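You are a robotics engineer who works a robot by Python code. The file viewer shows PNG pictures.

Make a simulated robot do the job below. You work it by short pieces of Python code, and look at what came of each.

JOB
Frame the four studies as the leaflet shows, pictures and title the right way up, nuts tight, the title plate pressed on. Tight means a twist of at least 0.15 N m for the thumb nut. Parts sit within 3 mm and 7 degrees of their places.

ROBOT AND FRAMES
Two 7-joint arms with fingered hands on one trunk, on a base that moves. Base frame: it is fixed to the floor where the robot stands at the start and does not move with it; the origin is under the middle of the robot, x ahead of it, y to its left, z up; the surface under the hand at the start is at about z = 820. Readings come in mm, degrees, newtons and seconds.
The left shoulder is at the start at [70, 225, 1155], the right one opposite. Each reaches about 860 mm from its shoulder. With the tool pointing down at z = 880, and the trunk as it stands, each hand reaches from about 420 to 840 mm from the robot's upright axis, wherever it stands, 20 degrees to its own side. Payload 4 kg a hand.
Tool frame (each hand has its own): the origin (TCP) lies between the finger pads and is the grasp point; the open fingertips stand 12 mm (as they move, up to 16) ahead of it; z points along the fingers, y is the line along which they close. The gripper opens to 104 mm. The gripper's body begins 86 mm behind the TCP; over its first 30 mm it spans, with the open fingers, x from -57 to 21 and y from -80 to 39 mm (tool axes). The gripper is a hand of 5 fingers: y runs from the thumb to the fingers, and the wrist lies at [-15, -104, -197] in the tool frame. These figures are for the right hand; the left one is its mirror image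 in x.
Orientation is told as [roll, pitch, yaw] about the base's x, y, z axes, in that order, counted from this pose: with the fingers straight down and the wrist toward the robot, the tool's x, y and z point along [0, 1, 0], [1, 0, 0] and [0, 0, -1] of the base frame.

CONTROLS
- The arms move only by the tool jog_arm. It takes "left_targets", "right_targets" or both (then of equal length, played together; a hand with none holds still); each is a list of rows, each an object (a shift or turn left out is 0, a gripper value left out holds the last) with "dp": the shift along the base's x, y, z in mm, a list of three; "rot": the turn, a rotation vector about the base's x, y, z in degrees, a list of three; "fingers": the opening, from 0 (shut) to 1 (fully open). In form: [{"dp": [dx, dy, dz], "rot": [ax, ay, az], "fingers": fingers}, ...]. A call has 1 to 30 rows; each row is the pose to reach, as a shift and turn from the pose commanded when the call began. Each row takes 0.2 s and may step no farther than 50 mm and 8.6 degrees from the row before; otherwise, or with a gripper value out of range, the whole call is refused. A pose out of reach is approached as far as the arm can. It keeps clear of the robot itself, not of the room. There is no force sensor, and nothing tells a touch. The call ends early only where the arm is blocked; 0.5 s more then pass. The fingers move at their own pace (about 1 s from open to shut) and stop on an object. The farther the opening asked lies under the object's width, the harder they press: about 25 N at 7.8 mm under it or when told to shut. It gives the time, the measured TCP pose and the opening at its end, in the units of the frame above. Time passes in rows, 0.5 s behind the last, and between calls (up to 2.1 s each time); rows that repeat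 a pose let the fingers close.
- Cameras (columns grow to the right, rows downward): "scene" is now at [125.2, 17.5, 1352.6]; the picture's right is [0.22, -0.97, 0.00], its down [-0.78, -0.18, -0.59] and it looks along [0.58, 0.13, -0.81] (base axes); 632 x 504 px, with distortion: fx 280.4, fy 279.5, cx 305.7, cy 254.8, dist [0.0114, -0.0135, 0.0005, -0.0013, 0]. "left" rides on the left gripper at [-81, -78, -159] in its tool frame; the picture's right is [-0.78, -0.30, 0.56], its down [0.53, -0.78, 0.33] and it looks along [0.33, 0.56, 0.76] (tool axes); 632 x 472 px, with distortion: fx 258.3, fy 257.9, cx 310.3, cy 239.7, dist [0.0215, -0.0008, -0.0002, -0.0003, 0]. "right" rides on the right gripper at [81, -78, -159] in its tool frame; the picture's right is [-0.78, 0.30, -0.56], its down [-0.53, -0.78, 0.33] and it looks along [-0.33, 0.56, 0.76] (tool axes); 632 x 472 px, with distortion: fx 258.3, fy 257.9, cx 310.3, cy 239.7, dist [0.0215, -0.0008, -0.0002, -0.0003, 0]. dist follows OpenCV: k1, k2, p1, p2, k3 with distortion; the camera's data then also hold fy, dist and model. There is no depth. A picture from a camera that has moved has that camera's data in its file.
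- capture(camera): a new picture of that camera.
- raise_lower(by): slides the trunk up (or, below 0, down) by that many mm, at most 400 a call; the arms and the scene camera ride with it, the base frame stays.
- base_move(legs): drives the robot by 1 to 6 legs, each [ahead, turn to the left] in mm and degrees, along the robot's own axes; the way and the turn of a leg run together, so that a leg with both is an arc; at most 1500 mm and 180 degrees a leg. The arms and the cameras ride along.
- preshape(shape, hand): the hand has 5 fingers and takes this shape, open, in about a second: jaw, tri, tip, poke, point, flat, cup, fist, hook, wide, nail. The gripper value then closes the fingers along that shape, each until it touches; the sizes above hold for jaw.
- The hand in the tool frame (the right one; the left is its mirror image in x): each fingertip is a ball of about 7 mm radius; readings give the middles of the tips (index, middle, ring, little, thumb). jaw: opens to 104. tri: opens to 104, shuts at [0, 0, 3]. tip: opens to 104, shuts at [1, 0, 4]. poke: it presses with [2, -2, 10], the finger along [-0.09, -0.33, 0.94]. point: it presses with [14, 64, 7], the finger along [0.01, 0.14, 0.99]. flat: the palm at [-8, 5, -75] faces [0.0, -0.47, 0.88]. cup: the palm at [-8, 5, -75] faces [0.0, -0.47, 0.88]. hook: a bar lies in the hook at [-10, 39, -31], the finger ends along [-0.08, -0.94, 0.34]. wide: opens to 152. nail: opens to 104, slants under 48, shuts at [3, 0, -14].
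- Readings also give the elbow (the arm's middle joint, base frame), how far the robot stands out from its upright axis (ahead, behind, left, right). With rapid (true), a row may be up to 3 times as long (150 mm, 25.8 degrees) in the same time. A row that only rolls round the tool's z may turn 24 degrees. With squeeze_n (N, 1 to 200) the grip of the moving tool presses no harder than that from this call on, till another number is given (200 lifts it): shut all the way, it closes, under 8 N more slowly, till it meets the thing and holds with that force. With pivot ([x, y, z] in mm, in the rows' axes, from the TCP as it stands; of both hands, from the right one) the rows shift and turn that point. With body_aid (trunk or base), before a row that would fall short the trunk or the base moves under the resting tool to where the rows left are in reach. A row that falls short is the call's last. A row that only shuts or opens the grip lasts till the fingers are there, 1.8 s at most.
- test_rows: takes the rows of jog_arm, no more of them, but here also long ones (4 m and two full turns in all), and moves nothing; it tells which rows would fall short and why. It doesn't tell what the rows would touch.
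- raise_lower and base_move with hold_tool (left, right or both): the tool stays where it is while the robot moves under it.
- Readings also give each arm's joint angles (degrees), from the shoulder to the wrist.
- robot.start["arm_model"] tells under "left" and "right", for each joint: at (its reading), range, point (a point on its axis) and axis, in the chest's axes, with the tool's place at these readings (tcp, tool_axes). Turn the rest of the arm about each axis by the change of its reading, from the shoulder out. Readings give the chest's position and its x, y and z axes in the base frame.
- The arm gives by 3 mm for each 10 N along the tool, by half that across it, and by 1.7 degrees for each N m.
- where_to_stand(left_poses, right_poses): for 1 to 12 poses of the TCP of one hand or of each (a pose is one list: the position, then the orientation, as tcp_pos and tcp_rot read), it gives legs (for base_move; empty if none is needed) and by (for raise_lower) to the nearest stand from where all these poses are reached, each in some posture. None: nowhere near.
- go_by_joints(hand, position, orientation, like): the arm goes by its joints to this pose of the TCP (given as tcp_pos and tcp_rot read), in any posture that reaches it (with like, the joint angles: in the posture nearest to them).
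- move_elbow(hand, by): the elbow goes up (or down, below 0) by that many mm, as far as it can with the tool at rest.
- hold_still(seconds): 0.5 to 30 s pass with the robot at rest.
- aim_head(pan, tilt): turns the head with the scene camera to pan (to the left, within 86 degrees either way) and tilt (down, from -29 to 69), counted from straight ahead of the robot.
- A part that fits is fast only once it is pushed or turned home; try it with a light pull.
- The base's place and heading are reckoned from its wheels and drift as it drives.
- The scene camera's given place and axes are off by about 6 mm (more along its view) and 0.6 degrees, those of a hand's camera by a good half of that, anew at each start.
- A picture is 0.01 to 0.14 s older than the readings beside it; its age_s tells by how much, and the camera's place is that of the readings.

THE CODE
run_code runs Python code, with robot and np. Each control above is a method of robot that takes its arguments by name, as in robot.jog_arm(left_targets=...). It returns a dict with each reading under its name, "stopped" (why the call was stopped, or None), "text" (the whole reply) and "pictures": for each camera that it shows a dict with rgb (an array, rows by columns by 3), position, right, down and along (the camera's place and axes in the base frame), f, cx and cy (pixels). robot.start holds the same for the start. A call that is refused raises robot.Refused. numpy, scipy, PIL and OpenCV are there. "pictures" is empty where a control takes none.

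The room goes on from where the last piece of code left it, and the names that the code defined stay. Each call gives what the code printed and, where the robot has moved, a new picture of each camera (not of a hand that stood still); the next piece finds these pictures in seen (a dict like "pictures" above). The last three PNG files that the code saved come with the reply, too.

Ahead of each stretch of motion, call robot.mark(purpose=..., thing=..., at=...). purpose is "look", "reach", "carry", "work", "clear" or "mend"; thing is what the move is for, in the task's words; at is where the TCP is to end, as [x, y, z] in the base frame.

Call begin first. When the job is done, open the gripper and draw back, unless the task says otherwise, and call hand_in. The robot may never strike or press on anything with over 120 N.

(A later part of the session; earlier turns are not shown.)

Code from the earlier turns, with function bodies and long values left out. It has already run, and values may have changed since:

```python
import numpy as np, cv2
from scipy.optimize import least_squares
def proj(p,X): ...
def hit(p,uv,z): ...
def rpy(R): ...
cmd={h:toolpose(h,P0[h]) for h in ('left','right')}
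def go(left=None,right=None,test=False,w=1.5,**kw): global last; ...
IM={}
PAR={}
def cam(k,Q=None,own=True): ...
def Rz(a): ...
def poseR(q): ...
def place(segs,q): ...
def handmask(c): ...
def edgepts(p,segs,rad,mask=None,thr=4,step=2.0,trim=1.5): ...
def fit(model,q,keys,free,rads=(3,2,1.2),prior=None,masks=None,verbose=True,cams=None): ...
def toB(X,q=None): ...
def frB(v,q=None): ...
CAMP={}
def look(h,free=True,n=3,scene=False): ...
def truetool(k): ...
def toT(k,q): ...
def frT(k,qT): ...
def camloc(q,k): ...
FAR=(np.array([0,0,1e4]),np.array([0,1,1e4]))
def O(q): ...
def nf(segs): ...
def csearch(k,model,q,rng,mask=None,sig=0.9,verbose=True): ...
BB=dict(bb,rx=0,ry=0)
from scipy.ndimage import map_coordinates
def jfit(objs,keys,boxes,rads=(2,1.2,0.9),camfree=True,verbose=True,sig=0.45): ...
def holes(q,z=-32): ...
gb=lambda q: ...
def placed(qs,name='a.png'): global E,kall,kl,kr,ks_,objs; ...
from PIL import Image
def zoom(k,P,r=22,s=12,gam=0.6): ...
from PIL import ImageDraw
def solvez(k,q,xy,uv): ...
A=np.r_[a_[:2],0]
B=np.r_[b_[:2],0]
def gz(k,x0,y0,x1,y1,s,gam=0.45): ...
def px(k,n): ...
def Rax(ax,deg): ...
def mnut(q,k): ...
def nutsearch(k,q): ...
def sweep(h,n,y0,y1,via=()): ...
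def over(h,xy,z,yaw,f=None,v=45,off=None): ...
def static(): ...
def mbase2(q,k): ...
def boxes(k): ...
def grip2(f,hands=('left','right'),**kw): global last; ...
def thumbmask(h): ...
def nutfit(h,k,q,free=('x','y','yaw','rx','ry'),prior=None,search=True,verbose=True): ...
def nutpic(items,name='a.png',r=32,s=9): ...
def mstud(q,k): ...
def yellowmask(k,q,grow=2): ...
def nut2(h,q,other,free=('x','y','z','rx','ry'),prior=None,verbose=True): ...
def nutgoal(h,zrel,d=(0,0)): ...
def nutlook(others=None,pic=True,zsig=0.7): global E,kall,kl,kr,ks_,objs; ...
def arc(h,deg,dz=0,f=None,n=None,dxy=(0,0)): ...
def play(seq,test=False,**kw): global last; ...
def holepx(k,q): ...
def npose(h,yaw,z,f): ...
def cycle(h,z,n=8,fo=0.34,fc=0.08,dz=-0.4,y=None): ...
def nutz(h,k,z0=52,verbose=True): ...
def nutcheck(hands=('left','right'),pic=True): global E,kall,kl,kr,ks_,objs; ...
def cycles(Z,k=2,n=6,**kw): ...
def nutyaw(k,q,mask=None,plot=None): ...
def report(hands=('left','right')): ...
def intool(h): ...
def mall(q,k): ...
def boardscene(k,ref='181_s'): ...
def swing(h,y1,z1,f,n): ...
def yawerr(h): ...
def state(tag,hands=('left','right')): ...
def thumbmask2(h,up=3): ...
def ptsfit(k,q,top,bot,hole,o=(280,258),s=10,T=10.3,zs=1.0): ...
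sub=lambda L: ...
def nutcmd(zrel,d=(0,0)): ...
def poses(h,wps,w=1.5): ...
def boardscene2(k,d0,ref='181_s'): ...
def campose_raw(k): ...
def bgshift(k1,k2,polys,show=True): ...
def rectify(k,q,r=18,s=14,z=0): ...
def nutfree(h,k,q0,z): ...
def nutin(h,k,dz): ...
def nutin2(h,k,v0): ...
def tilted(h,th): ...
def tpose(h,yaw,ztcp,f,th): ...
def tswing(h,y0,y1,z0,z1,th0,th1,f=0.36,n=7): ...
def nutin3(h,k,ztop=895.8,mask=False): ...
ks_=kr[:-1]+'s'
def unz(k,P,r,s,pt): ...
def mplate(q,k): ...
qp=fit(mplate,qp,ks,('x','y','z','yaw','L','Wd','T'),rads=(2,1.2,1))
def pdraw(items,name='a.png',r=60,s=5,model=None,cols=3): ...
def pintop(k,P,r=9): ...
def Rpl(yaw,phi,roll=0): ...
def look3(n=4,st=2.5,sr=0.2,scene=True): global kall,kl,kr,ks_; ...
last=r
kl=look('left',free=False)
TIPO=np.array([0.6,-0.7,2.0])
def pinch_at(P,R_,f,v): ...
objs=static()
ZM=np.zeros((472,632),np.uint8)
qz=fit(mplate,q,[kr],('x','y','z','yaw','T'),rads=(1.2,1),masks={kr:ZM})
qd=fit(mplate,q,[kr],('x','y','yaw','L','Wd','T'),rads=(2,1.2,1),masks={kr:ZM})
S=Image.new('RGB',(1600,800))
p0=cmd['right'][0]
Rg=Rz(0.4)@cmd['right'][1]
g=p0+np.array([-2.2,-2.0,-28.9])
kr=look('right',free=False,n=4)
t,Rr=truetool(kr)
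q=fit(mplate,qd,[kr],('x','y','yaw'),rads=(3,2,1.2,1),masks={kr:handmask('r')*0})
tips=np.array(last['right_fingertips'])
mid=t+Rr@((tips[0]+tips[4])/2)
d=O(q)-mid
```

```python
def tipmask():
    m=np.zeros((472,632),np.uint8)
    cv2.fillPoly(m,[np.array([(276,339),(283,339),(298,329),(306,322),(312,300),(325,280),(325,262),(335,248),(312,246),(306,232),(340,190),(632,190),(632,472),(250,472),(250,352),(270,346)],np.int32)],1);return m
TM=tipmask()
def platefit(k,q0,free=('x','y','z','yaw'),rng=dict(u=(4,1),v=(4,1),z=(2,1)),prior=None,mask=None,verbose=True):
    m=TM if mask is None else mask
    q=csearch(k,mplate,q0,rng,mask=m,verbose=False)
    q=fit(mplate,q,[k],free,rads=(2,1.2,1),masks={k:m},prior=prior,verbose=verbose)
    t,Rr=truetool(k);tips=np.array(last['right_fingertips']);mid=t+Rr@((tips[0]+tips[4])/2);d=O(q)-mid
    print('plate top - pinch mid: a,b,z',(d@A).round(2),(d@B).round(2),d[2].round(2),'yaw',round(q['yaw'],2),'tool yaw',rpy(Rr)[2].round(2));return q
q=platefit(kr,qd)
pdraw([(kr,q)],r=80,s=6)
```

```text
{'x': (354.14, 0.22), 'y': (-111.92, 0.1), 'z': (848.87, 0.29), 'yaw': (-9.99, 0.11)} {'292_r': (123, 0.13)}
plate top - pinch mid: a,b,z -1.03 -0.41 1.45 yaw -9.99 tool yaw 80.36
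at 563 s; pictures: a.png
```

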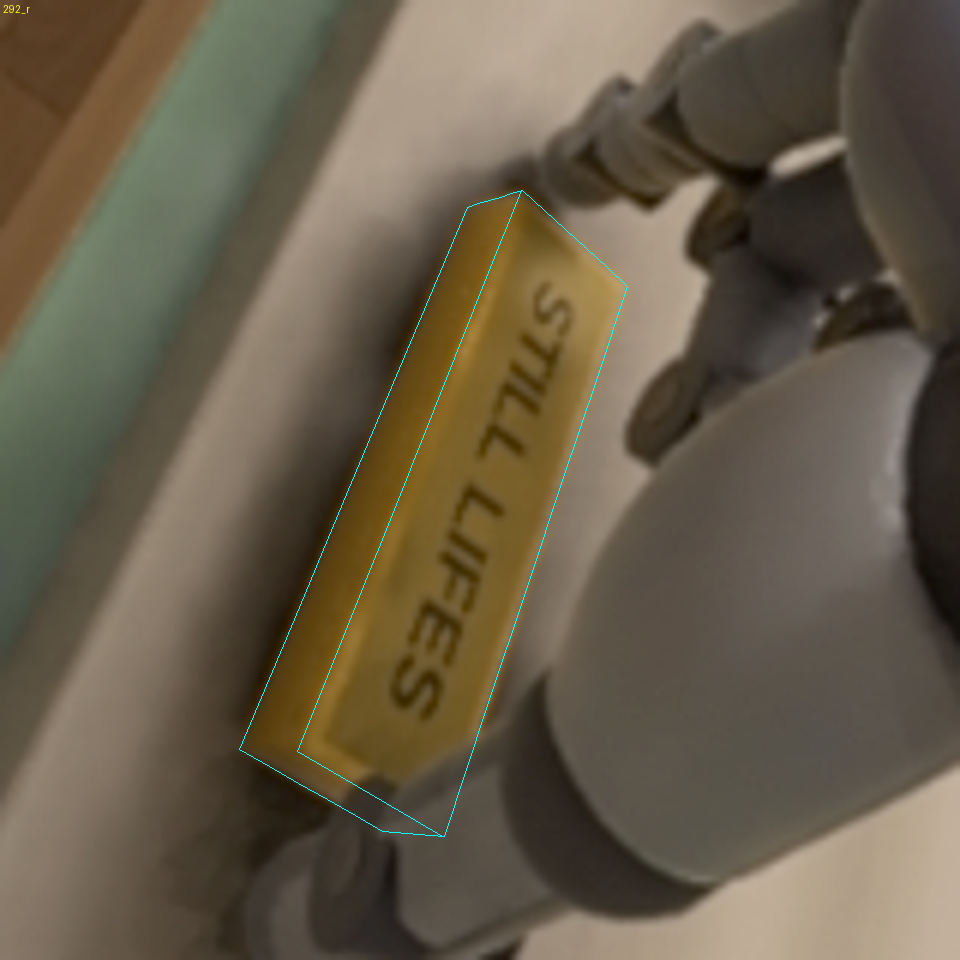

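```python
p0,Rg=cmd['right']
play({'right':[(p0-0.4*A-0.3*B+[0,0,-1.5],Rg,0.86)]})
grip2(0.0,hands=('right',),squeeze_n=10)
kr=look('right',free=False,n=4);q=platefit(kr,frT(kr,toT('292_r',q)))
pdraw([(kr,q)],r=80,s=6)
```

```text
right cmd [ 354.2 -113.9  851. ] [-12.    0.   80.4] read [355.2, -110.6, 851.5] [-11.9, -0.1, 80.4] grip 92.5 t 563.4
right grip 91.9 [[0.0, 44.6, 5.9], [-8.6, -3.0, -55.8], [-25.1, -6.9, -63.2], [-36.0, -6.8, -68.7], [0.2, -47.1, 3.5]] [355.0, -110.9, 851.9] None t 564.1
293_r tool [ 356.42 -110.67  852.01] [-11.75  -0.17  80.35] cmd-meas [-2.17 -3.2  -1.03] [-0.21 -0.22  0.05] tips [[0.0, 44.6, 5.9], [-8.6, -3.0, -55.8], [-25.1, -6.9, -63.2], [-36.0, -6.8, -68.7], [0.2, -47.1, 3.5]] w 91.9
{'x': (362.15, 0.3), 'y': (-107.74, 0.18), 'z': (844.46, 0.38), 'yaw': (-9.63, 0.14)} {'293_r': (121, 0.19)}
plate top - pinch mid: a,b,z 4.27 5.11 -2.92 yaw -9.63 tool yaw 80.35
at 564 s; pictures: scene, a.png
```

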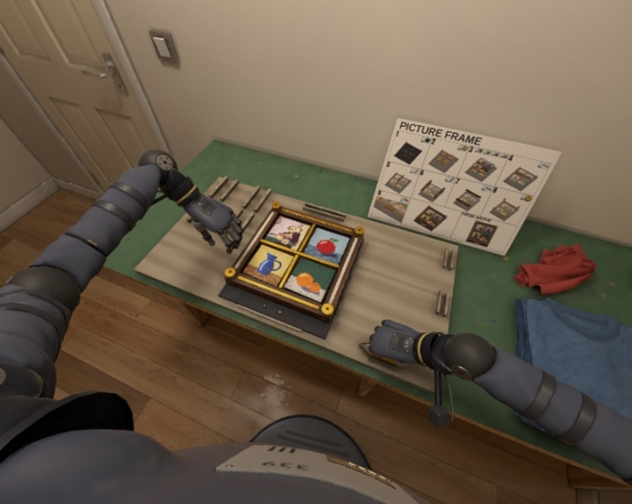

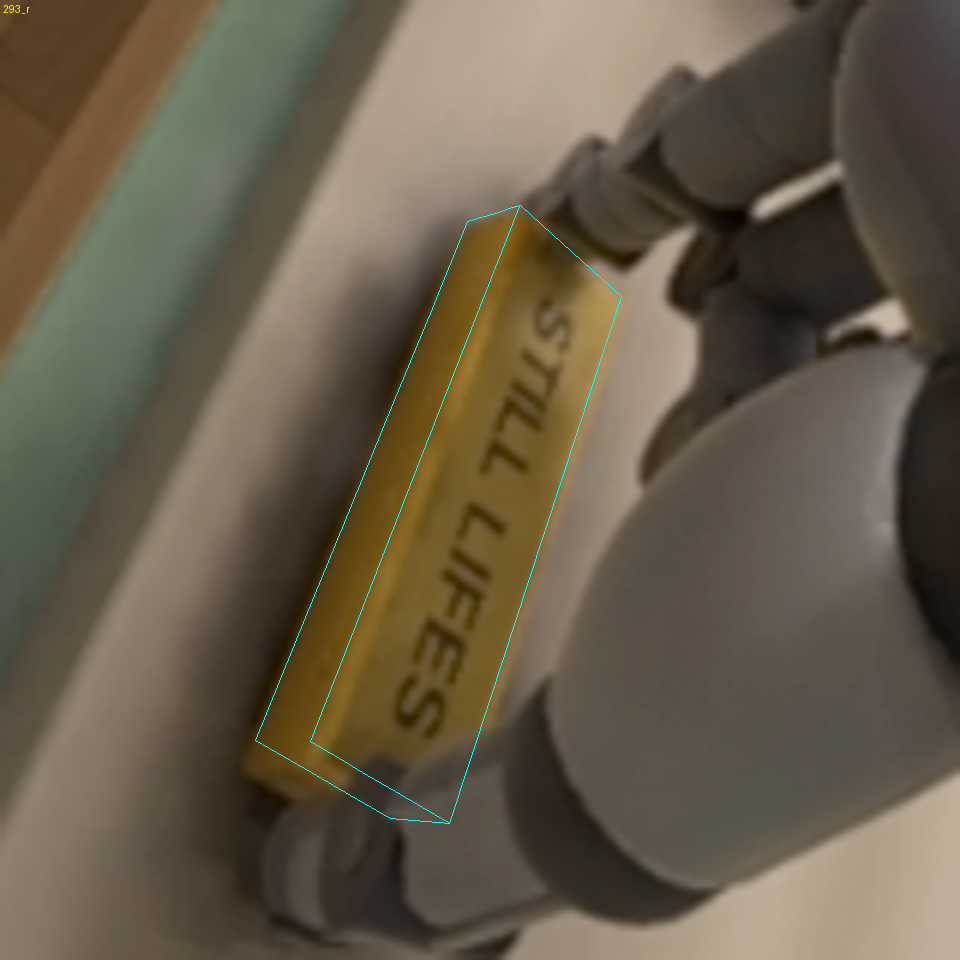

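```python
from scipy.ndimage import gaussian_filter
def hp(k):
    if '_hp' not in IM[k]:
        g=np.log(IM[k]['rgb'].astype(np.float32)[...,:2].mean(2)+10);IM[k]['_hp']=cv2.GaussianBlur(g,(0,0),0.6)
    return IM[k]['_hp']
GA,GB=np.meshgrid(np.arange(-8,8.01,0.5),np.arange(-34,34.01,0.5),indexing='ij');GP=np.stack([GA,GB,0*GA],-1).reshape(-1,3)
def samp(k,q,p=None):
    u=proj(p or cam(k),O(q)+GP@poseR(q).T);g=map_coordinates(hp(k),[u[:,1],u[:,0]],order=1,mode='nearest').reshape(GA.shape)
    return g,u
def norm(g,w):
    lo=gaussian_filter(g*w,5)/np.maximum(gaussian_filter(w,5),1e-3);d=(g-lo)*w;return d/np.sqrt((d**2).sum()/w.sum())
TPL=samp('290_r',qd)[0];QT=dict(qd)
def textfit(keys,q,free=('x','y','z','yaw','rx','ry'),masks=None,prior=None,edge=True,verbose=True,rads=(1.5,1.0)):
    q=dict(q);cs={k:cam(k) for k in keys};masks=masks or {}
    for rad in rads:
        Wk={};Ee={}
        for k in keys:
            _,u=samp(k,q,cs[k]);m=masks.get(k,ZM if k[-1]!='s' else np.zeros((504,632),np.uint8));ui=u.round().astype(int);Wk[k]=(cv2.dilate(m,np.ones((3,3),np.uint8))[ui[:,1],ui[:,0]]==0).reshape(GA.shape).astype(float)
            Ee[k]=edgepts(cs[k],place(mplate(q,k),q),rad,m) if edge else []
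        def res(x):
            qq=dict(q);qq.update(zip(free,x));o=[]
            for k in keys:
                if Wk[k].sum()>300 and k[-1]!='s':
                    o.append((norm(samp(k,qq,cs[k])[0],Wk[k])-norm(TPL,Wk[k])).ravel()*0.6)
                e=Ee[k]
                if len(e):
                    sg=np.array(place(mplate(qq,k),qq));i=e[:,0].astype(int);X=sg[i,0]+e[:,1:2]*(sg[i,1]-sg[i,0]);r=((proj(cs[k],X)-e[:,2:4])*e[:,4:6]).sum(1)*e[:,6]
                    o.append(np.sign(r)*np.sqrt(np.log1p((r/0.4)**2)))
            return np.r_[np.concatenate(o),[(qq[a]-m)/s for a,(m,s) in (prior or {}).items()]]
        so=least_squares(res,[q[a] for a in free],x_scale=1.0,diff_step=None,max_nfev=25);q.update(zip(free,map(float,so.x)))
    if verbose:
        sd=np.sqrt(np.diag(np.linalg.pinv(so.jac.T@so.jac)));print({a:(round(q[a],2),float(round(s,2))) for a,s in zip(free,sd)},'ncc',{k:round(float((norm(samp(k,q)[0],Wk[k])*norm(TPL,Wk[k])).sum()/max(Wk[k].sum(),1)),2) for k in keys})
    return q
def textsearch(k,q,m,r=5):
    best=(-2,None);p=cam(k)
    for da in np.arange(-r,r+.1,0.7):
        for db in np.arange(-r,r+.1,0.7):
            o=O(q)+poseR(q)@[da,db,0];qq=dict(q,x=o[0],y=o[1],z=o[2]);g,u=samp(k,qq,p);ui=u.round().astype(int);w=(m[ui[:,1],ui[:,0]]==0).reshape(GA.shape).astype(float)
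            s=(norm(g,w)*norm(TPL,w)).sum()/w.sum()
            if s>best[0]: best=(s,qq)
    return best[1]
def rel(k,q):
    t,Rr=truetool(k);tips=np.array(last['right_fingertips']);mid=t+Rr@((tips[0]+tips[4])/2);d=O(q)-mid
    print('plate top - pinch mid: a,b,z',(d@A).round(2),(d@B).round(2),d[2].round(2),'in tool',(Rr.T@(O(q)-t)).round(2),'yaw',round(q['yaw'],2),'tilt',round(q['rx'],1),round(q['ry'],1))
TM=np.zeros((472,632),np.uint8);cv2.fillPoly(TM,[np.array([(276,340),(282,332),(297,326),(305,320),(312,300),(322,280),(325,262),(335,250),(318,254),(304,240),(340,190),(632,190),(632,472),(250,472),(250,350),(270,344)],np.int32)],1)
q292=textfit(['292_r'],textsearch('292_r',dict(qd,x=354.1,y=-111.9,z=848.9),TM),masks={'292_r':TM});rel('292_r',q292)
q=textfit([kr],textsearch(kr,dict(qd,x=355.5,y=-111.5,z=850.5),TM),masks={kr:TM});rel(kr,q)
pdraw([('292_r',q292),(kr,q)],r=70,s=6)
```

```text
{'x': (354.3, 0.07), 'y': (-111.83, 0.03), 'z': (848.77, 0.08), 'yaw': (-9.62, 0.01), 'rx': (0.08, 0.0), 'ry': (-0.24, 0.38)} ncc {'292_r': 0.94}
plate top - pinch mid: a,b,z -0.66 0.46 2.72 in tool [ 0.2  -0.79  1.9 ] yaw -9.62 tilt 0.1 -0.2
{'x': (357.07, 0.07), 'y': (-112.12, 0.03), 'z': (851.2, 0.08), 'yaw': (-9.59, 0.01), 'rx': (0.02, 0.01), 'ry': (-0.37, 0.01)} ncc {'293_r': 0.94}
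plate top - pinch mid: a,b,z 0.03 -0.09 3.81 in tool [-0.7  -1.32  0.97] yaw -9.59 tilt 0.0 -0.4
at 564 s; pictures: a.png
```

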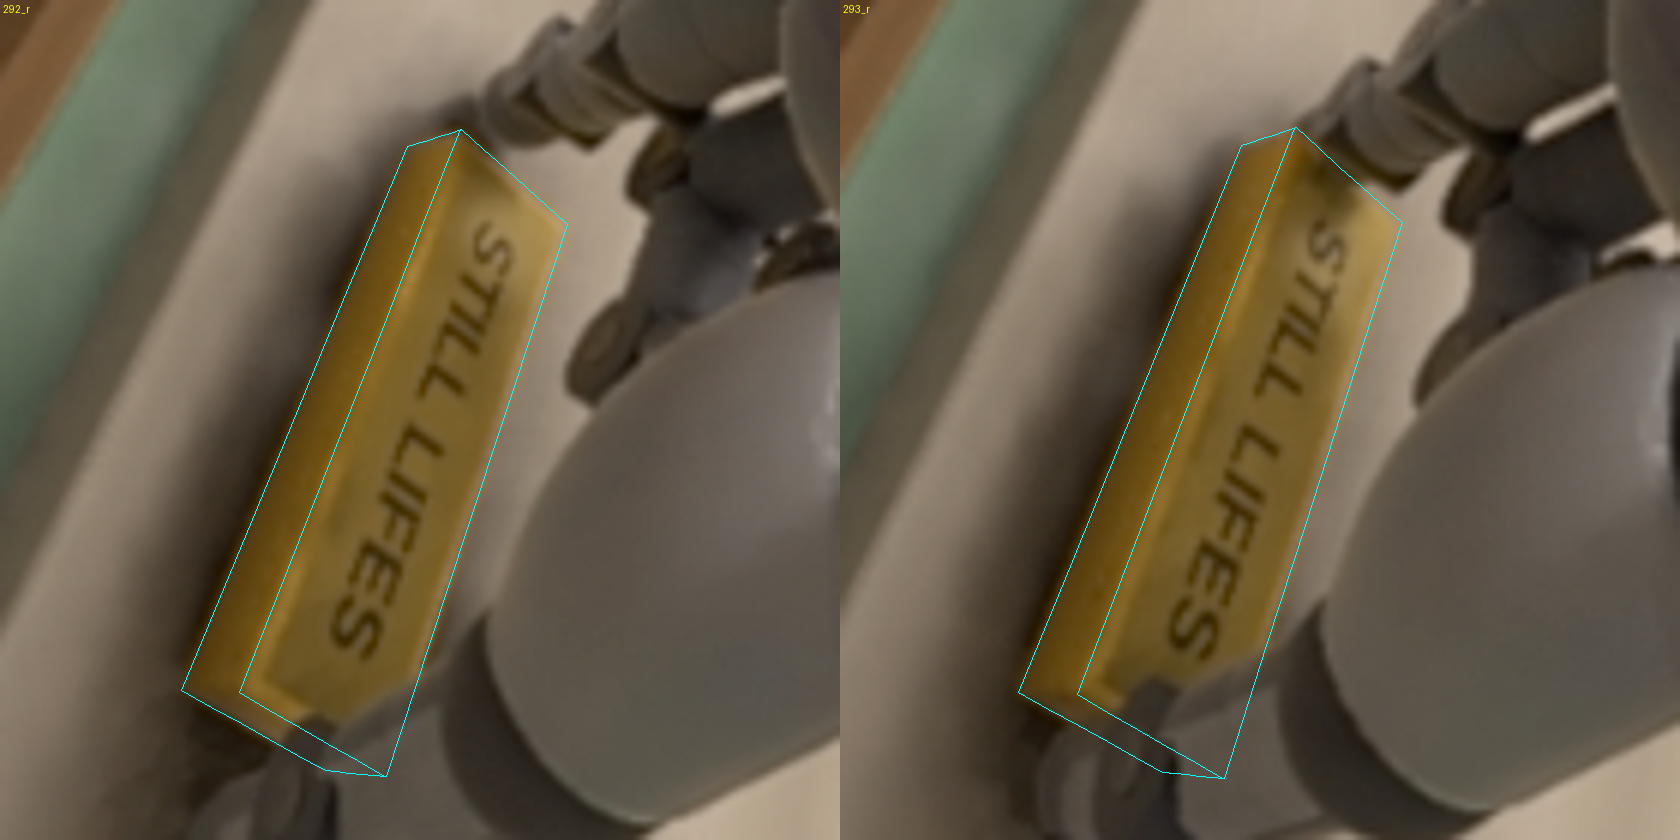

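```python
HP_=toT(kr,q);qg=dict(q)
p0,Rg=cmd['right'];off=p0-O(q)+np.array([0.8,0.5,0])   # cmd minus plate top (board frame)
def plate_to(a,b,z): return frB([a,b,z],BB)+off
wr=[(p0+[0,0,10],Rg,0,7),(p0+[0,0,40],Rg,0,20),(plate_to(-178,-120,50),Rg,0,45),(plate_to(-170,-1,44),Rg,0,35)]
if go(right=wr,test=True):
    robot.mark(purpose='carry',thing='title plate',at=wr[-1][0].round(1).tolist())
    go(right=wr);look3(n=6)
```

```text
12 rows: every row is in reach
right cmd [400.  161.9 891.1] [-12.    0.   80.4] read [400.2, 164.0, 892.2] [-11.7, 0.0, 80.4] grip 91.9 q [34.7, 3.6, -70.2, 94.7, 28.2, -64.1, -9.4] t 567.0
294_r tool [401.07 163.61 892.05] [-11.67  -0.02  80.36] cmd-meas [-1.11 -1.67 -0.97] [-0.07 -0.32  0.04] tips [[0.0, 44.6, 5.9], [-9.2, -3.4, -58.8], [-24.6, -4.1, -65.7], [-36.9, -5.3, -71.0], [0.2, -47.1, 3.5]] w 91.9
295_l tool [509.61 323.69 940.01] [  0.24   0.02 -99.94] cmd-meas [ 0.39 -5.69 -0.01] [ 0.02  0.24 -0.06] tips [[-6.3, 25.7, 4.0], [11.2, 25.8, 3.9], [27.4, 27.2, 1.0], [43.2, 28.6, -13.1], [0.5, -27.0, 3.3]] w 37.5
at 567 s; pictures: scene, right
```

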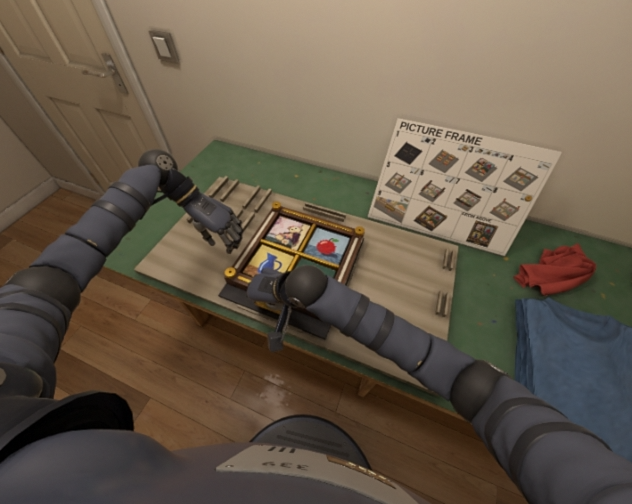

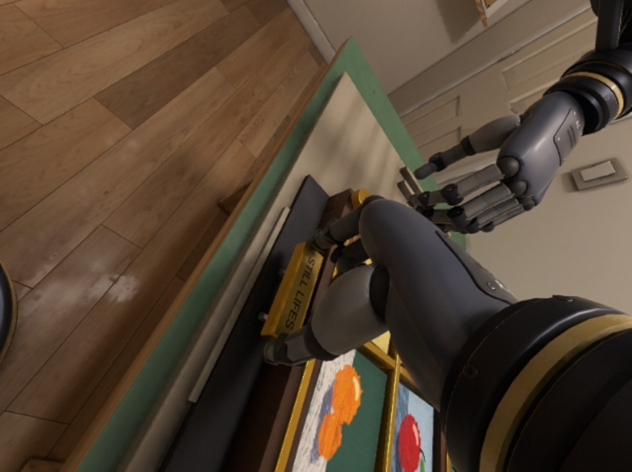

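```python
def hp(k):
    if '_hp64' not in IM[k]:
        g=np.log(IM[k]['rgb'].astype(np.float64)[...,:2].mean(2)+10);IM[k]['_hp64']=cv2.GaussianBlur(g,(0,0),0.6)
    return IM[k]['_hp64']
TPL=samp('290_r',qd)[0]
objs=static();E=jfit(objs,[kl],boxes,rads=(3,2,1.2,0.9))
q=textfit([kr],textsearch(kr,frT(kr,HP_),TM,r=2.1),masks={kr:TM});rel(kr,q)
S=Image.new('RGB',(1700,1000));S.paste(gz(kr,225,220,345,372,6,0.5),(0,0));S.paste(gz(kl,300,85,420,210,8,0.6),(730,0));S.save('a.png')
```

```text
295_l [-0.07 -0.62 -2.08 -0.23  0.21  0.02]
board {} {'295_l': (25, 0.47)}
can {} {'295_l': (66, 0.46)}
WL {} {'295_l': (232, 0.33)}
WR {} {'295_l': (191, 0.21)}
GF {} {'295_l': (6, 0.61)}
GN {} {'295_l': (150, 0.27)}
{'x': (399.38, 0.31), 'y': (161.41, 0.14), 'z': (893.38, 0.37), 'yaw': (-11.53, 0.21), 'rx': (-3.24, 0.26), 'ry': (1.65, 0.34)} ncc {'294_r': 0.92}
plate top - pinch mid: a,b,z -2.14 -1.21 5.96 in tool [ 1.   -2.45 -1.57] yaw -11.53 tilt -3.2 1.6
at 567 s; pictures: a.png
```

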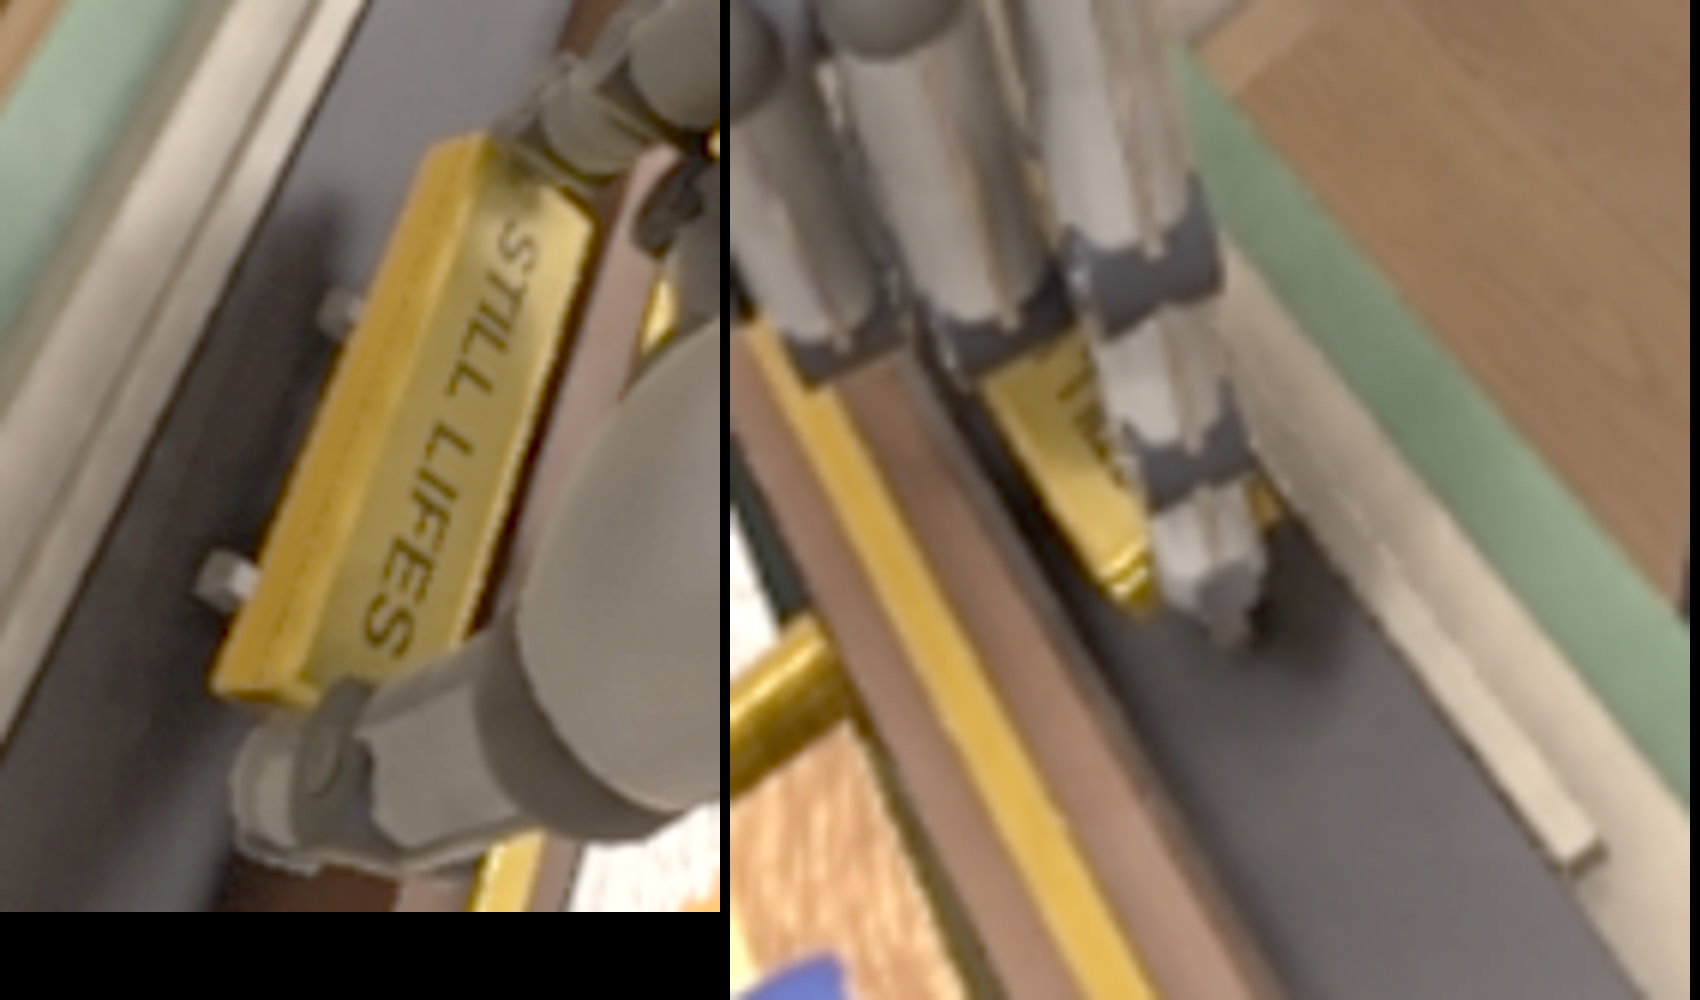

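```python
for k,q0 in (('292_r',q292),('293_r',qg),('294_r',frT(kr,HP_))):
    qq=textfit([k],q0,masks={k:TM});rel(k,qq)
    qq=textfit([k],q0,masks={k:TM},edge=False);rel(k,qq)
g1=(np.clip(hp('293_r')-cv2.GaussianBlur(hp('293_r'),(0,0),3),-0.5,0.5)*250+128).astype(np.uint8);g2=(np.clip(hp('294_r')-cv2.GaussianBlur(hp('294_r'),(0,0),3),-0.5,0.5)*250+128).astype(np.uint8)
pts=proj(cam('293_r'),O(qg)+np.array([[0,b,0] for b in (26,18,10,0,-10,-18,-24)])@poseR(qg).T).astype(np.float32)
f2,st,_=cv2.calcOpticalFlowPyrLK(g1,g2,pts[:,None],None,winSize=(9,9),maxLevel=0,criteria=(3,50,0.001));print((f2[:,0]-pts).round(2))
pdraw([(kr,frT(kr,HP_)),(kr,q)],r=70,s=6)
```

```text
{'x': (353.66, 0.25), 'y': (-112.11, 0.11), 'z': (849.56, 0.3), 'yaw': (-10.32, 0.19), 'rx': (-0.72, 0.25), 'ry': (0.08, 0.33)} ncc {'292_r': 0.94}
plate top - pinch mid: a,b,z -1.24 0.07 3.51 in tool [ 0.61 -1.18  1.01] yaw -10.32 tilt -0.7 0.1
{'x': (354.71, 0.67), 'y': (-111.66, 0.3), 'z': (848.33, 0.79), 'yaw': (-9.57, 0.45), 'rx': (0.15, 0.58), 'ry': (-0.16, 0.77)} ncc {'292_r': 0.95}
plate top - pinch mid: a,b,z -0.29 0.7 2.28 in tool [-0.08 -0.55  2.41] yaw -9.57 tilt 0.1 -0.2
{'x': (355.58, 0.29), 'y': (-112.79, 0.13), 'z': (852.98, 0.34), 'yaw': (-10.78, 0.21), 'rx': (-1.46, 0.27), 'ry': (0.17, 0.33)} ncc {'293_r': 0.94}
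plate top - pinch mid: a,b,z -1.33 -1.0 5.6 in tool [ 0.26 -2.23 -1.06] yaw -10.78 tilt -1.5 0.2
{'x': (356.4, 0.62), 'y': (-112.44, 0.27), 'z': (852.05, 0.72), 'yaw': (-10.16, 0.41), 'rx': (-0.75, 0.51), 'ry': (0.77, 0.74)} ncc {'293_r': 0.94}
plate top - pinch mid: a,b,z -0.58 -0.52 4.67 in tool [-0.28 -1.75  0.  ] yaw -10.16 tilt -0.8 0.8
{'x': (399.38, 0.31), 'y': (161.41, 0.14), 'z': (893.38, 0.38), 'yaw': (-11.53, 0.21), 'rx': (-3.24, 0.27), 'ry': (1.65, 0.34)} ncc {'294_r': 0.92}
plate top - pinch mid: a,b,z -2.14 -1.21 5.96 in tool [ 1.   -2.45 -1.57] yaw -11.53 tilt -3.2 1.6
{'x': (401.23, 0.71), 'y': (162.24, 0.31), 'z': (891.19, 0.83), 'yaw': (-10.42, 0.45), 'rx': (-1.91, 0.55), 'ry': (1.13, 0.73)} ncc {'294_r': 0.92}
plate top - pinch mid: a,b,z -0.46 -0.08 3.76 in tool [-0.21 -1.33  0.93] yaw -10.42 tilt -1.9 1.1
[[-0.85 -0.25]
 [-0.82 -0.19]
 [-0.61 -0.19]
 [-0.51 -0.3 ]
 [-0.45 -0.49]
 [-0.35 -0.56]
 [-0.26 -0.52]]
at 567 s; pictures: a.png
```

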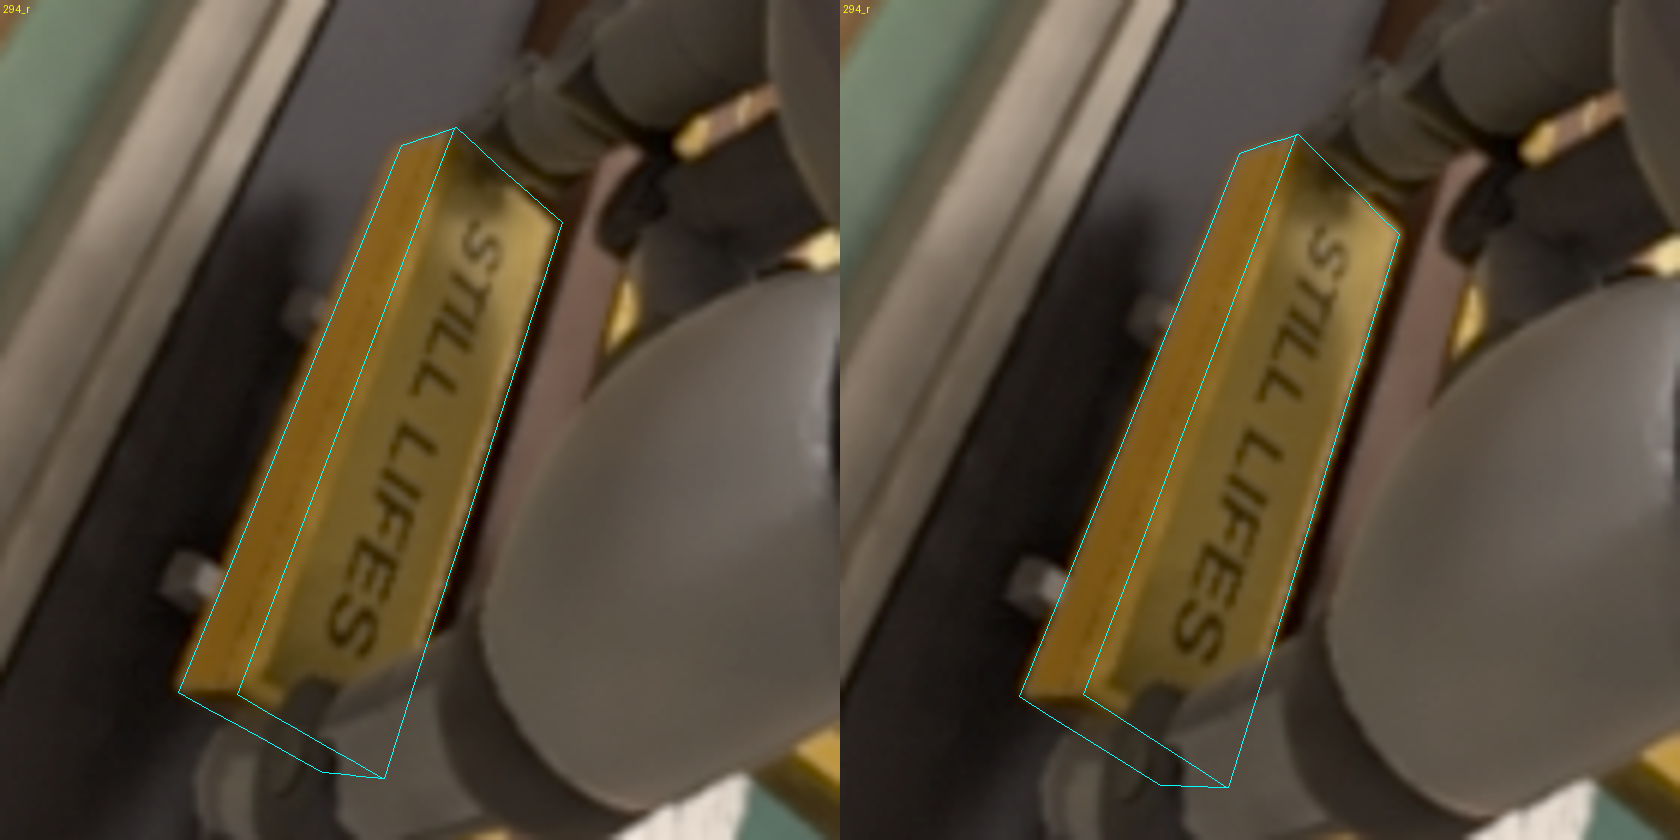

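```python
S=Image.new('RGB',(1600,1200))
ks=['286_r','255_r','294_r','291_l','290_r','232_l']
for i,k in enumerate(ks):
    for j,b in enumerate((20.5,-23.7)):
        Pp=frB([-166.7,b,3],BB);u=proj(cam(k),Pp[None])[0];x0,y0=int(u[0])-10,int(u[1])-10
        a=IM[k]['rgb'][y0:y0+20,x0:x0+20].astype(float);l=np.log(a+5);l=(l-np.percentile(l,1))/(np.percentile(l,90)+0.5-np.percentile(l,1))
        im=Image.fromarray((np.clip(l,0,1)*255).astype(np.uint8)).resize((400,400),Image.BICUBIC);ImageDraw.Draw(im).text((3,3),k+str((x0,y0)),fill=(255,255,0));n=2*i+j;S.paste(im,(n%4*400,n//4*400))
S.save('a.png')
```

```text
at 567 s; pictures: a.png
```

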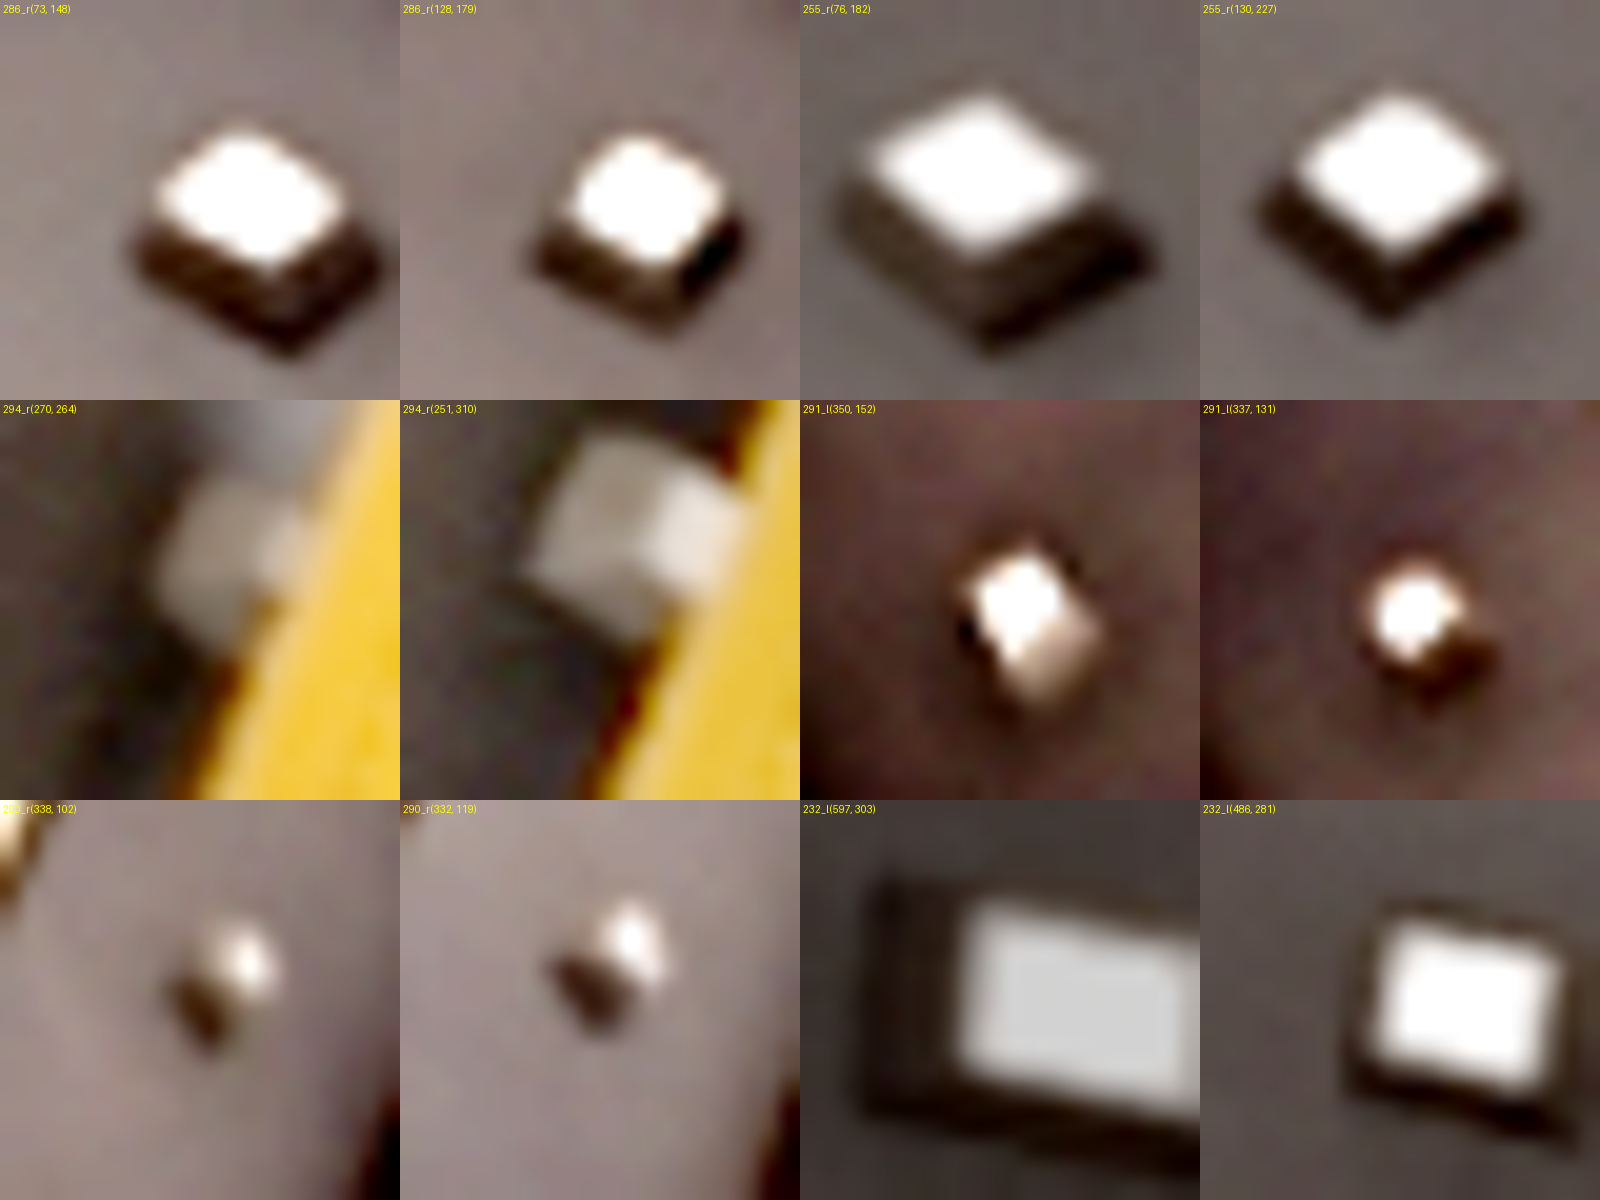

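```python
def mpins(q,k):
    c=camloc(q,k);s=[];H,wb,wt,sp=q['H'],q['wb']/2,q['wt']/2,q['sp']/2
    for b in (sp,-sp):
        o=np.array([0,b,0.]);sq_=np.array([[1,1,0],[-1,1,0],[-1,-1,0],[1,-1,0.]]);vis=[]
        for i in range(4):
            n=(sq_[i]+sq_[(i+1)%4])/2;v=(c-o)@n>0.1*np.linalg.norm(c-o);vis.append(v)
            s.append((o+sq_[i]*wb,o+sq_[(i+1)%4]*wb) if v else FAR)
            s.append((o+sq_[i]*wt+[0,0,H],o+sq_[(i+1)%4]*wt+[0,0,H]))
    return s
def ptsfit_pins(k,q,free,mask=None,prior=None,rad=(1.5,1.0,0.8)):
    q=dict(q);p=cam(k);g=np.log(IM[k]['rgb'].astype(np.float64).mean(2)+8)
    for r_ in rad:
        sg=np.array(place(mpins(q,k),q));D=[]
        for i,(a,b) in enumerate(sg):
            if np.abs(a).max()>5000: continue
            for t_ in (0.25,0.42,0.58,0.75):
                X=a+t_*(b-a);u=proj(p,np.array([X,X+0.01*(b-a)]));d=u[1]-u[0];d/=np.linalg.norm(d);n=np.array([d[1],-d[0]])
                if mask is not None and mask[int(round(u[0,1])),int(round(u[0,0]))]: continue
                ss=np.arange(-r_-0.5,r_+0.51,0.1);U=u[0]+ss[:,None]*n;pr=map_coordinates(g,[U[:,1],U[:,0]],order=3 if False else 1);gr=np.abs(pr[10:]-pr[:-10]);j=gr.argmax()
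                if gr[j]<0.05 or j in (0,len(gr)-1): continue
                w=np.clip(gr-0.7*gr[j],0,None);D.append((i,t_,*(u[0]+n*(w*ss[5:-5]).sum()/w.sum()),*n))
        D=np.array(D)
        def res(x):
            qq=dict(q);qq.update(zip(free,x));sg=np.array(place(mpins(qq,k),qq));i=D[:,0].astype(int);X=sg[i,0]+D[:,1:2]*(sg[i,1]-sg[i,0])
            return np.r_[((proj(p,X)-D[:,2:4])*D[:,4:6]).sum(1)/0.3,[(qq[a]-m)/s for a,(m,s) in (prior or {}).items()]]
        so=least_squares(res,[q[a] for a in free],loss='soft_l1');q.update(zip(free,map(float,so.x)))
    sd=np.sqrt(np.diag(np.linalg.pinv(so.jac.T@so.jac)));print(k,len(D),{a:(round(q[a],2),float(round(s,2))) for a,s in zip(free,sd)},'B',toB(O(q),BB).round(2),'rms',(np.median(np.abs(so.fun))*0.3).round(2));return q
p=frB([-166.8,-1.5,1.1],BB);qpin=dict(x=p[0],y=p[1],z=p[2],yaw=BB['yaw'],rx=0,ry=0,H=4.5,wb=6,wt=4,sp=44)
R_={}
for k,db in (('286_r',0),('255_r',0.8),('257_r',0.8),('291_l',0),('232_l',1.5),('186_l',1.5)):
    o=frB([-166.8,-1.5+db,1.1],BB);R_[k]=ptsfit_pins(k,dict(qpin,x=o[0],y=o[1]),('x','y','yaw','H','wb','wt','sp'),prior=dict(H=(5,2),wb=(6,1),wt=(4,1)))
```

```text
286_r 43 {'x': (400.05, 0.46), 'y': (158.96, 0.23), 'yaw': (-9.9, 0.17), 'H': (12.94, 0.85), 'wb': (-2.11, 0.75), 'wt': (4.29, 0.09), 'sp': (42.05, 0.16)} B [-171.18   -5.5     1.1 ] rms 0.11
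255_r 48 {'x': (404.44, 0.26), 'y': (162.48, 0.2), 'yaw': (-9.96, 0.12), 'H': (6.03, 0.71), 'wb': (5.64, 0.47), 'wt': (4.32, 0.08), 'sp': (43.59, 0.13)} B [-167.46   -1.27    1.1 ] rms 0.07
257_r 48 {'x': (404.63, 0.25), 'y': (162.62, 0.19), 'yaw': (-9.95, 0.11), 'H': (5.64, 0.7), 'wb': (5.95, 0.45), 'wt': (4.35, 0.07), 'sp': (43.64, 0.13)} B [-167.29   -1.1     1.1 ] rms 0.06
291_l 40 {'x': (404.46, 0.13), 'y': (158.88, 0.55), 'yaw': (-10.05, 0.27), 'H': (-0.13, 0.55), 'wb': (5.78, 1.02), 'wt': (4.67, 0.18), 'sp': (44.44, 0.28)} B [-166.82   -4.81    1.1 ] rms 0.14
code317:17: RuntimeWarning: invalid value encountered in divide
  X=a+t_*(b-a);u=proj(p,np.array([X,X+0.01*(b-a)]));d=u[1]-u[0];d/=np.linalg.norm(d);n=np.array([d[1],-d[0]])
232_l 20 {'x': (414.15, 3.28), 'y': (208.64, 0.64), 'yaw': (-10.9, 2.79), 'H': (4.95, 1.78), 'wb': (5.96, 0.5), 'wt': (3.93, 0.09), 'sp': (136.74, 0.07)} B [-165.87   45.87    1.1 ] rms 0.03
186_l 36 {'x': (405.37, 0.1), 'y': (163.12, 0.13), 'yaw': (-10.24, 0.13), 'H': (4.95, 1.64), 'wb': (5.96, 0.59), 'wt': (4.01, 0.07), 'sp': (43.87, 0.32)} B [-166.65   -0.48    1.1 ] rms 0.12
at 567 s; pictures: none, as the robot has not moved
```

```python
def ptsfit_pins(k,q,free,mask=None,prior=None,rad=(1.5,1.0,0.8),verbose=True):
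    q=dict(q);p=cam(k);g=np.log(IM[k]['rgb'].astype(np.float64).mean(2)+8)
    for r_ in rad:
        loc=mpins(q,k);sg=np.array(place(loc,q));D=[]
        for i,(a,b) in enumerate(sg):
            if loc[i] is FAR: continue
            for t_ in (0.25,0.42,0.58,0.75):
                X=a+t_*(b-a);u=proj(p,np.array([X,X+0.01*(b-a)]));d=u[1]-u[0];d/=np.linalg.norm(d);n=np.array([d[1],-d[0]])
                if mask is not None and mask[int(round(u[0,1])),int(round(u[0,0]))]: continue
                ss=np.arange(-r_-0.5,r_+0.51,0.1);U=u[0]+ss[:,None]*n;pr=map_coordinates(g,[U[:,1],U[:,0]],order=1);gr=np.abs(pr[10:]-pr[:-10]);j=gr.argmax()
                if gr[j]<0.05 or j in (0,len(gr)-1): continue
                w=np.clip(gr-0.7*gr[j],0,None);D.append((i,t_,*(u[0]+n*(w*ss[5:-5]).sum()/w.sum()),*n))
        D=np.array(D)
        def res(x):
            qq=dict(q);qq.update(zip(free,x));sg=np.array(place(loc,qq));i=D[:,0].astype(int);X=sg[i,0]+D[:,1:2]*(sg[i,1]-sg[i,0])
            return np.r_[((proj(p,X)-D[:,2:4])*D[:,4:6]).sum(1)/0.3,[(qq[a]-m)/s for a,(m,s) in (prior or {}).items()]]
        so=least_squares(res,[q[a] for a in free],loss='soft_l1');q.update(zip(free,map(float,so.x)))
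    sd=np.sqrt(np.diag(np.linalg.pinv(so.jac.T@so.jac)))
    if verbose: print(k,len(D),{a:(round(q[a],2),float(round(s,2))) for a,s in zip(free,sd)},'B',toB(O(q),BB).round(2),'rms',(np.median(np.abs(so.fun))*0.3).round(2))
    return q
qpin.update(H=5.5,wb=6.0,wt=4.2,sp=43.9)
o=frB([-167.5,-2.3,1.1],BB);q286=ptsfit_pins('286_r',dict(qpin,x=o[0],y=o[1]),('x','y','yaw'))
# left camera: pin tops by centroid
for k in ('287_l','291_l'):
    print(k,[toB(hit(cam(k),pintop(k,frB([-167,b,5],BB),r=6),BB['z']+6.6),BB).round(2) for b in (20.5,-23.5)])
PM=np.zeros((472,632),np.uint8);qpl=textfit([kr],frT(kr,HP_),masks={kr:TM},edge=False,prior=dict(yaw=(-9.6,0.2),rx=(-0.4,0.4),ry=(0,1.0),z=(frT(kr,HP_)['z']-0.4,0.4)));rel(kr,qpl)
V=np.array([[x*qpl['Wd']/2,y*qpl['L']/2,z] for x in(1,-1) for y in (1,-1) for z in (0,-12)]);cv2.fillConvexPoly(PM,cv2.convexHull(proj(cam(kr),O(qpl)+V@poseR(qpl).T).round().astype(np.int32)),1);PM=cv2.dilate(PM,np.ones((3,3),np.uint8))
u=np.array([251+700/20-400/20-0.5,310+545/20-400/20-0.5]);Pt=hit(cam(kr),u,BB['z']+6.6);o=Pt+22*B;print(toB(Pt,BB))
qa=ptsfit_pins(kr,dict(qpin,x=o[0],y=o[1]),('x','y','yaw'),mask=PM)
qb=ptsfit_pins(kr,qa,('x','y','z','yaw'),mask=PM)
for qq in (qa,qb): d=O(qq)-O(qpl);print('pins - plate',(d@A).round(2),(d@B).round(2),d[2].round(2),'dyaw',round(qq['yaw']-qpl['yaw'],2))
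im,(x0,y0)=zoom(kr,O(qa),r=40,s=12,gam=0.45);d=ImageDraw.Draw(im)
for a,b in nf(place(mpins(qa,kr),qa))+nf(place(mplate(qpl,kr),qpl)):
    u=(proj(cam(kr),np.array([a,b]))-[x0,y0]+0.5)*12;d.line([tuple(x) for x in u],fill=(0,255,255))
im.save('a.png')
```

```text
286_r 48 {'x': (404.28, 0.07), 'y': (160.69, 0.08), 'yaw': (-9.93, 0.19)} B [-167.31   -3.07    1.1 ] rms 0.25
287_l [array([-167.14,   23.07,    6.6 ]), array([-167.15,  -20.45,    6.6 ])]
291_l [array([-166.93,   23.32,    6.6 ]), array([-167.1 ,  -20.53,    6.6 ])]
{'x': (402.03, 0.23), 'y': (162.59, 0.11), 'z': (890.25, 0.27), 'yaw': (-9.74, 0.14), 'rx': (-1.09, 0.19), 'ry': (0.61, 0.59)} ncc {'294_r': 0.92}
plate top - pinch mid: a,b,z 0.26 0.4 2.83 in tool [-0.73 -0.85  1.99] yaw -9.74 tilt -1.1 0.6
[-166.53388882  -20.82990022    6.6       ]
294_r 30 {'x': (405.41, 0.11), 'y': (164.84, 0.09), 'yaw': (-10.59, 0.28)} B [-166.91    1.21    1.1 ] rms 0.2
294_r 30 {'x': (406.23, 0.54), 'y': (165.16, 0.23), 'z': (847.17, 0.79), 'yaw': (-10.6, 0.29)} B [-166.16    1.67   -0.13] rms 0.19
pins - plate 2.94 2.8 -41.85 dyaw -0.85
pins - plate 3.7 3.26 -43.09 dyaw -0.86
at 567 s; pictures: a.png
```

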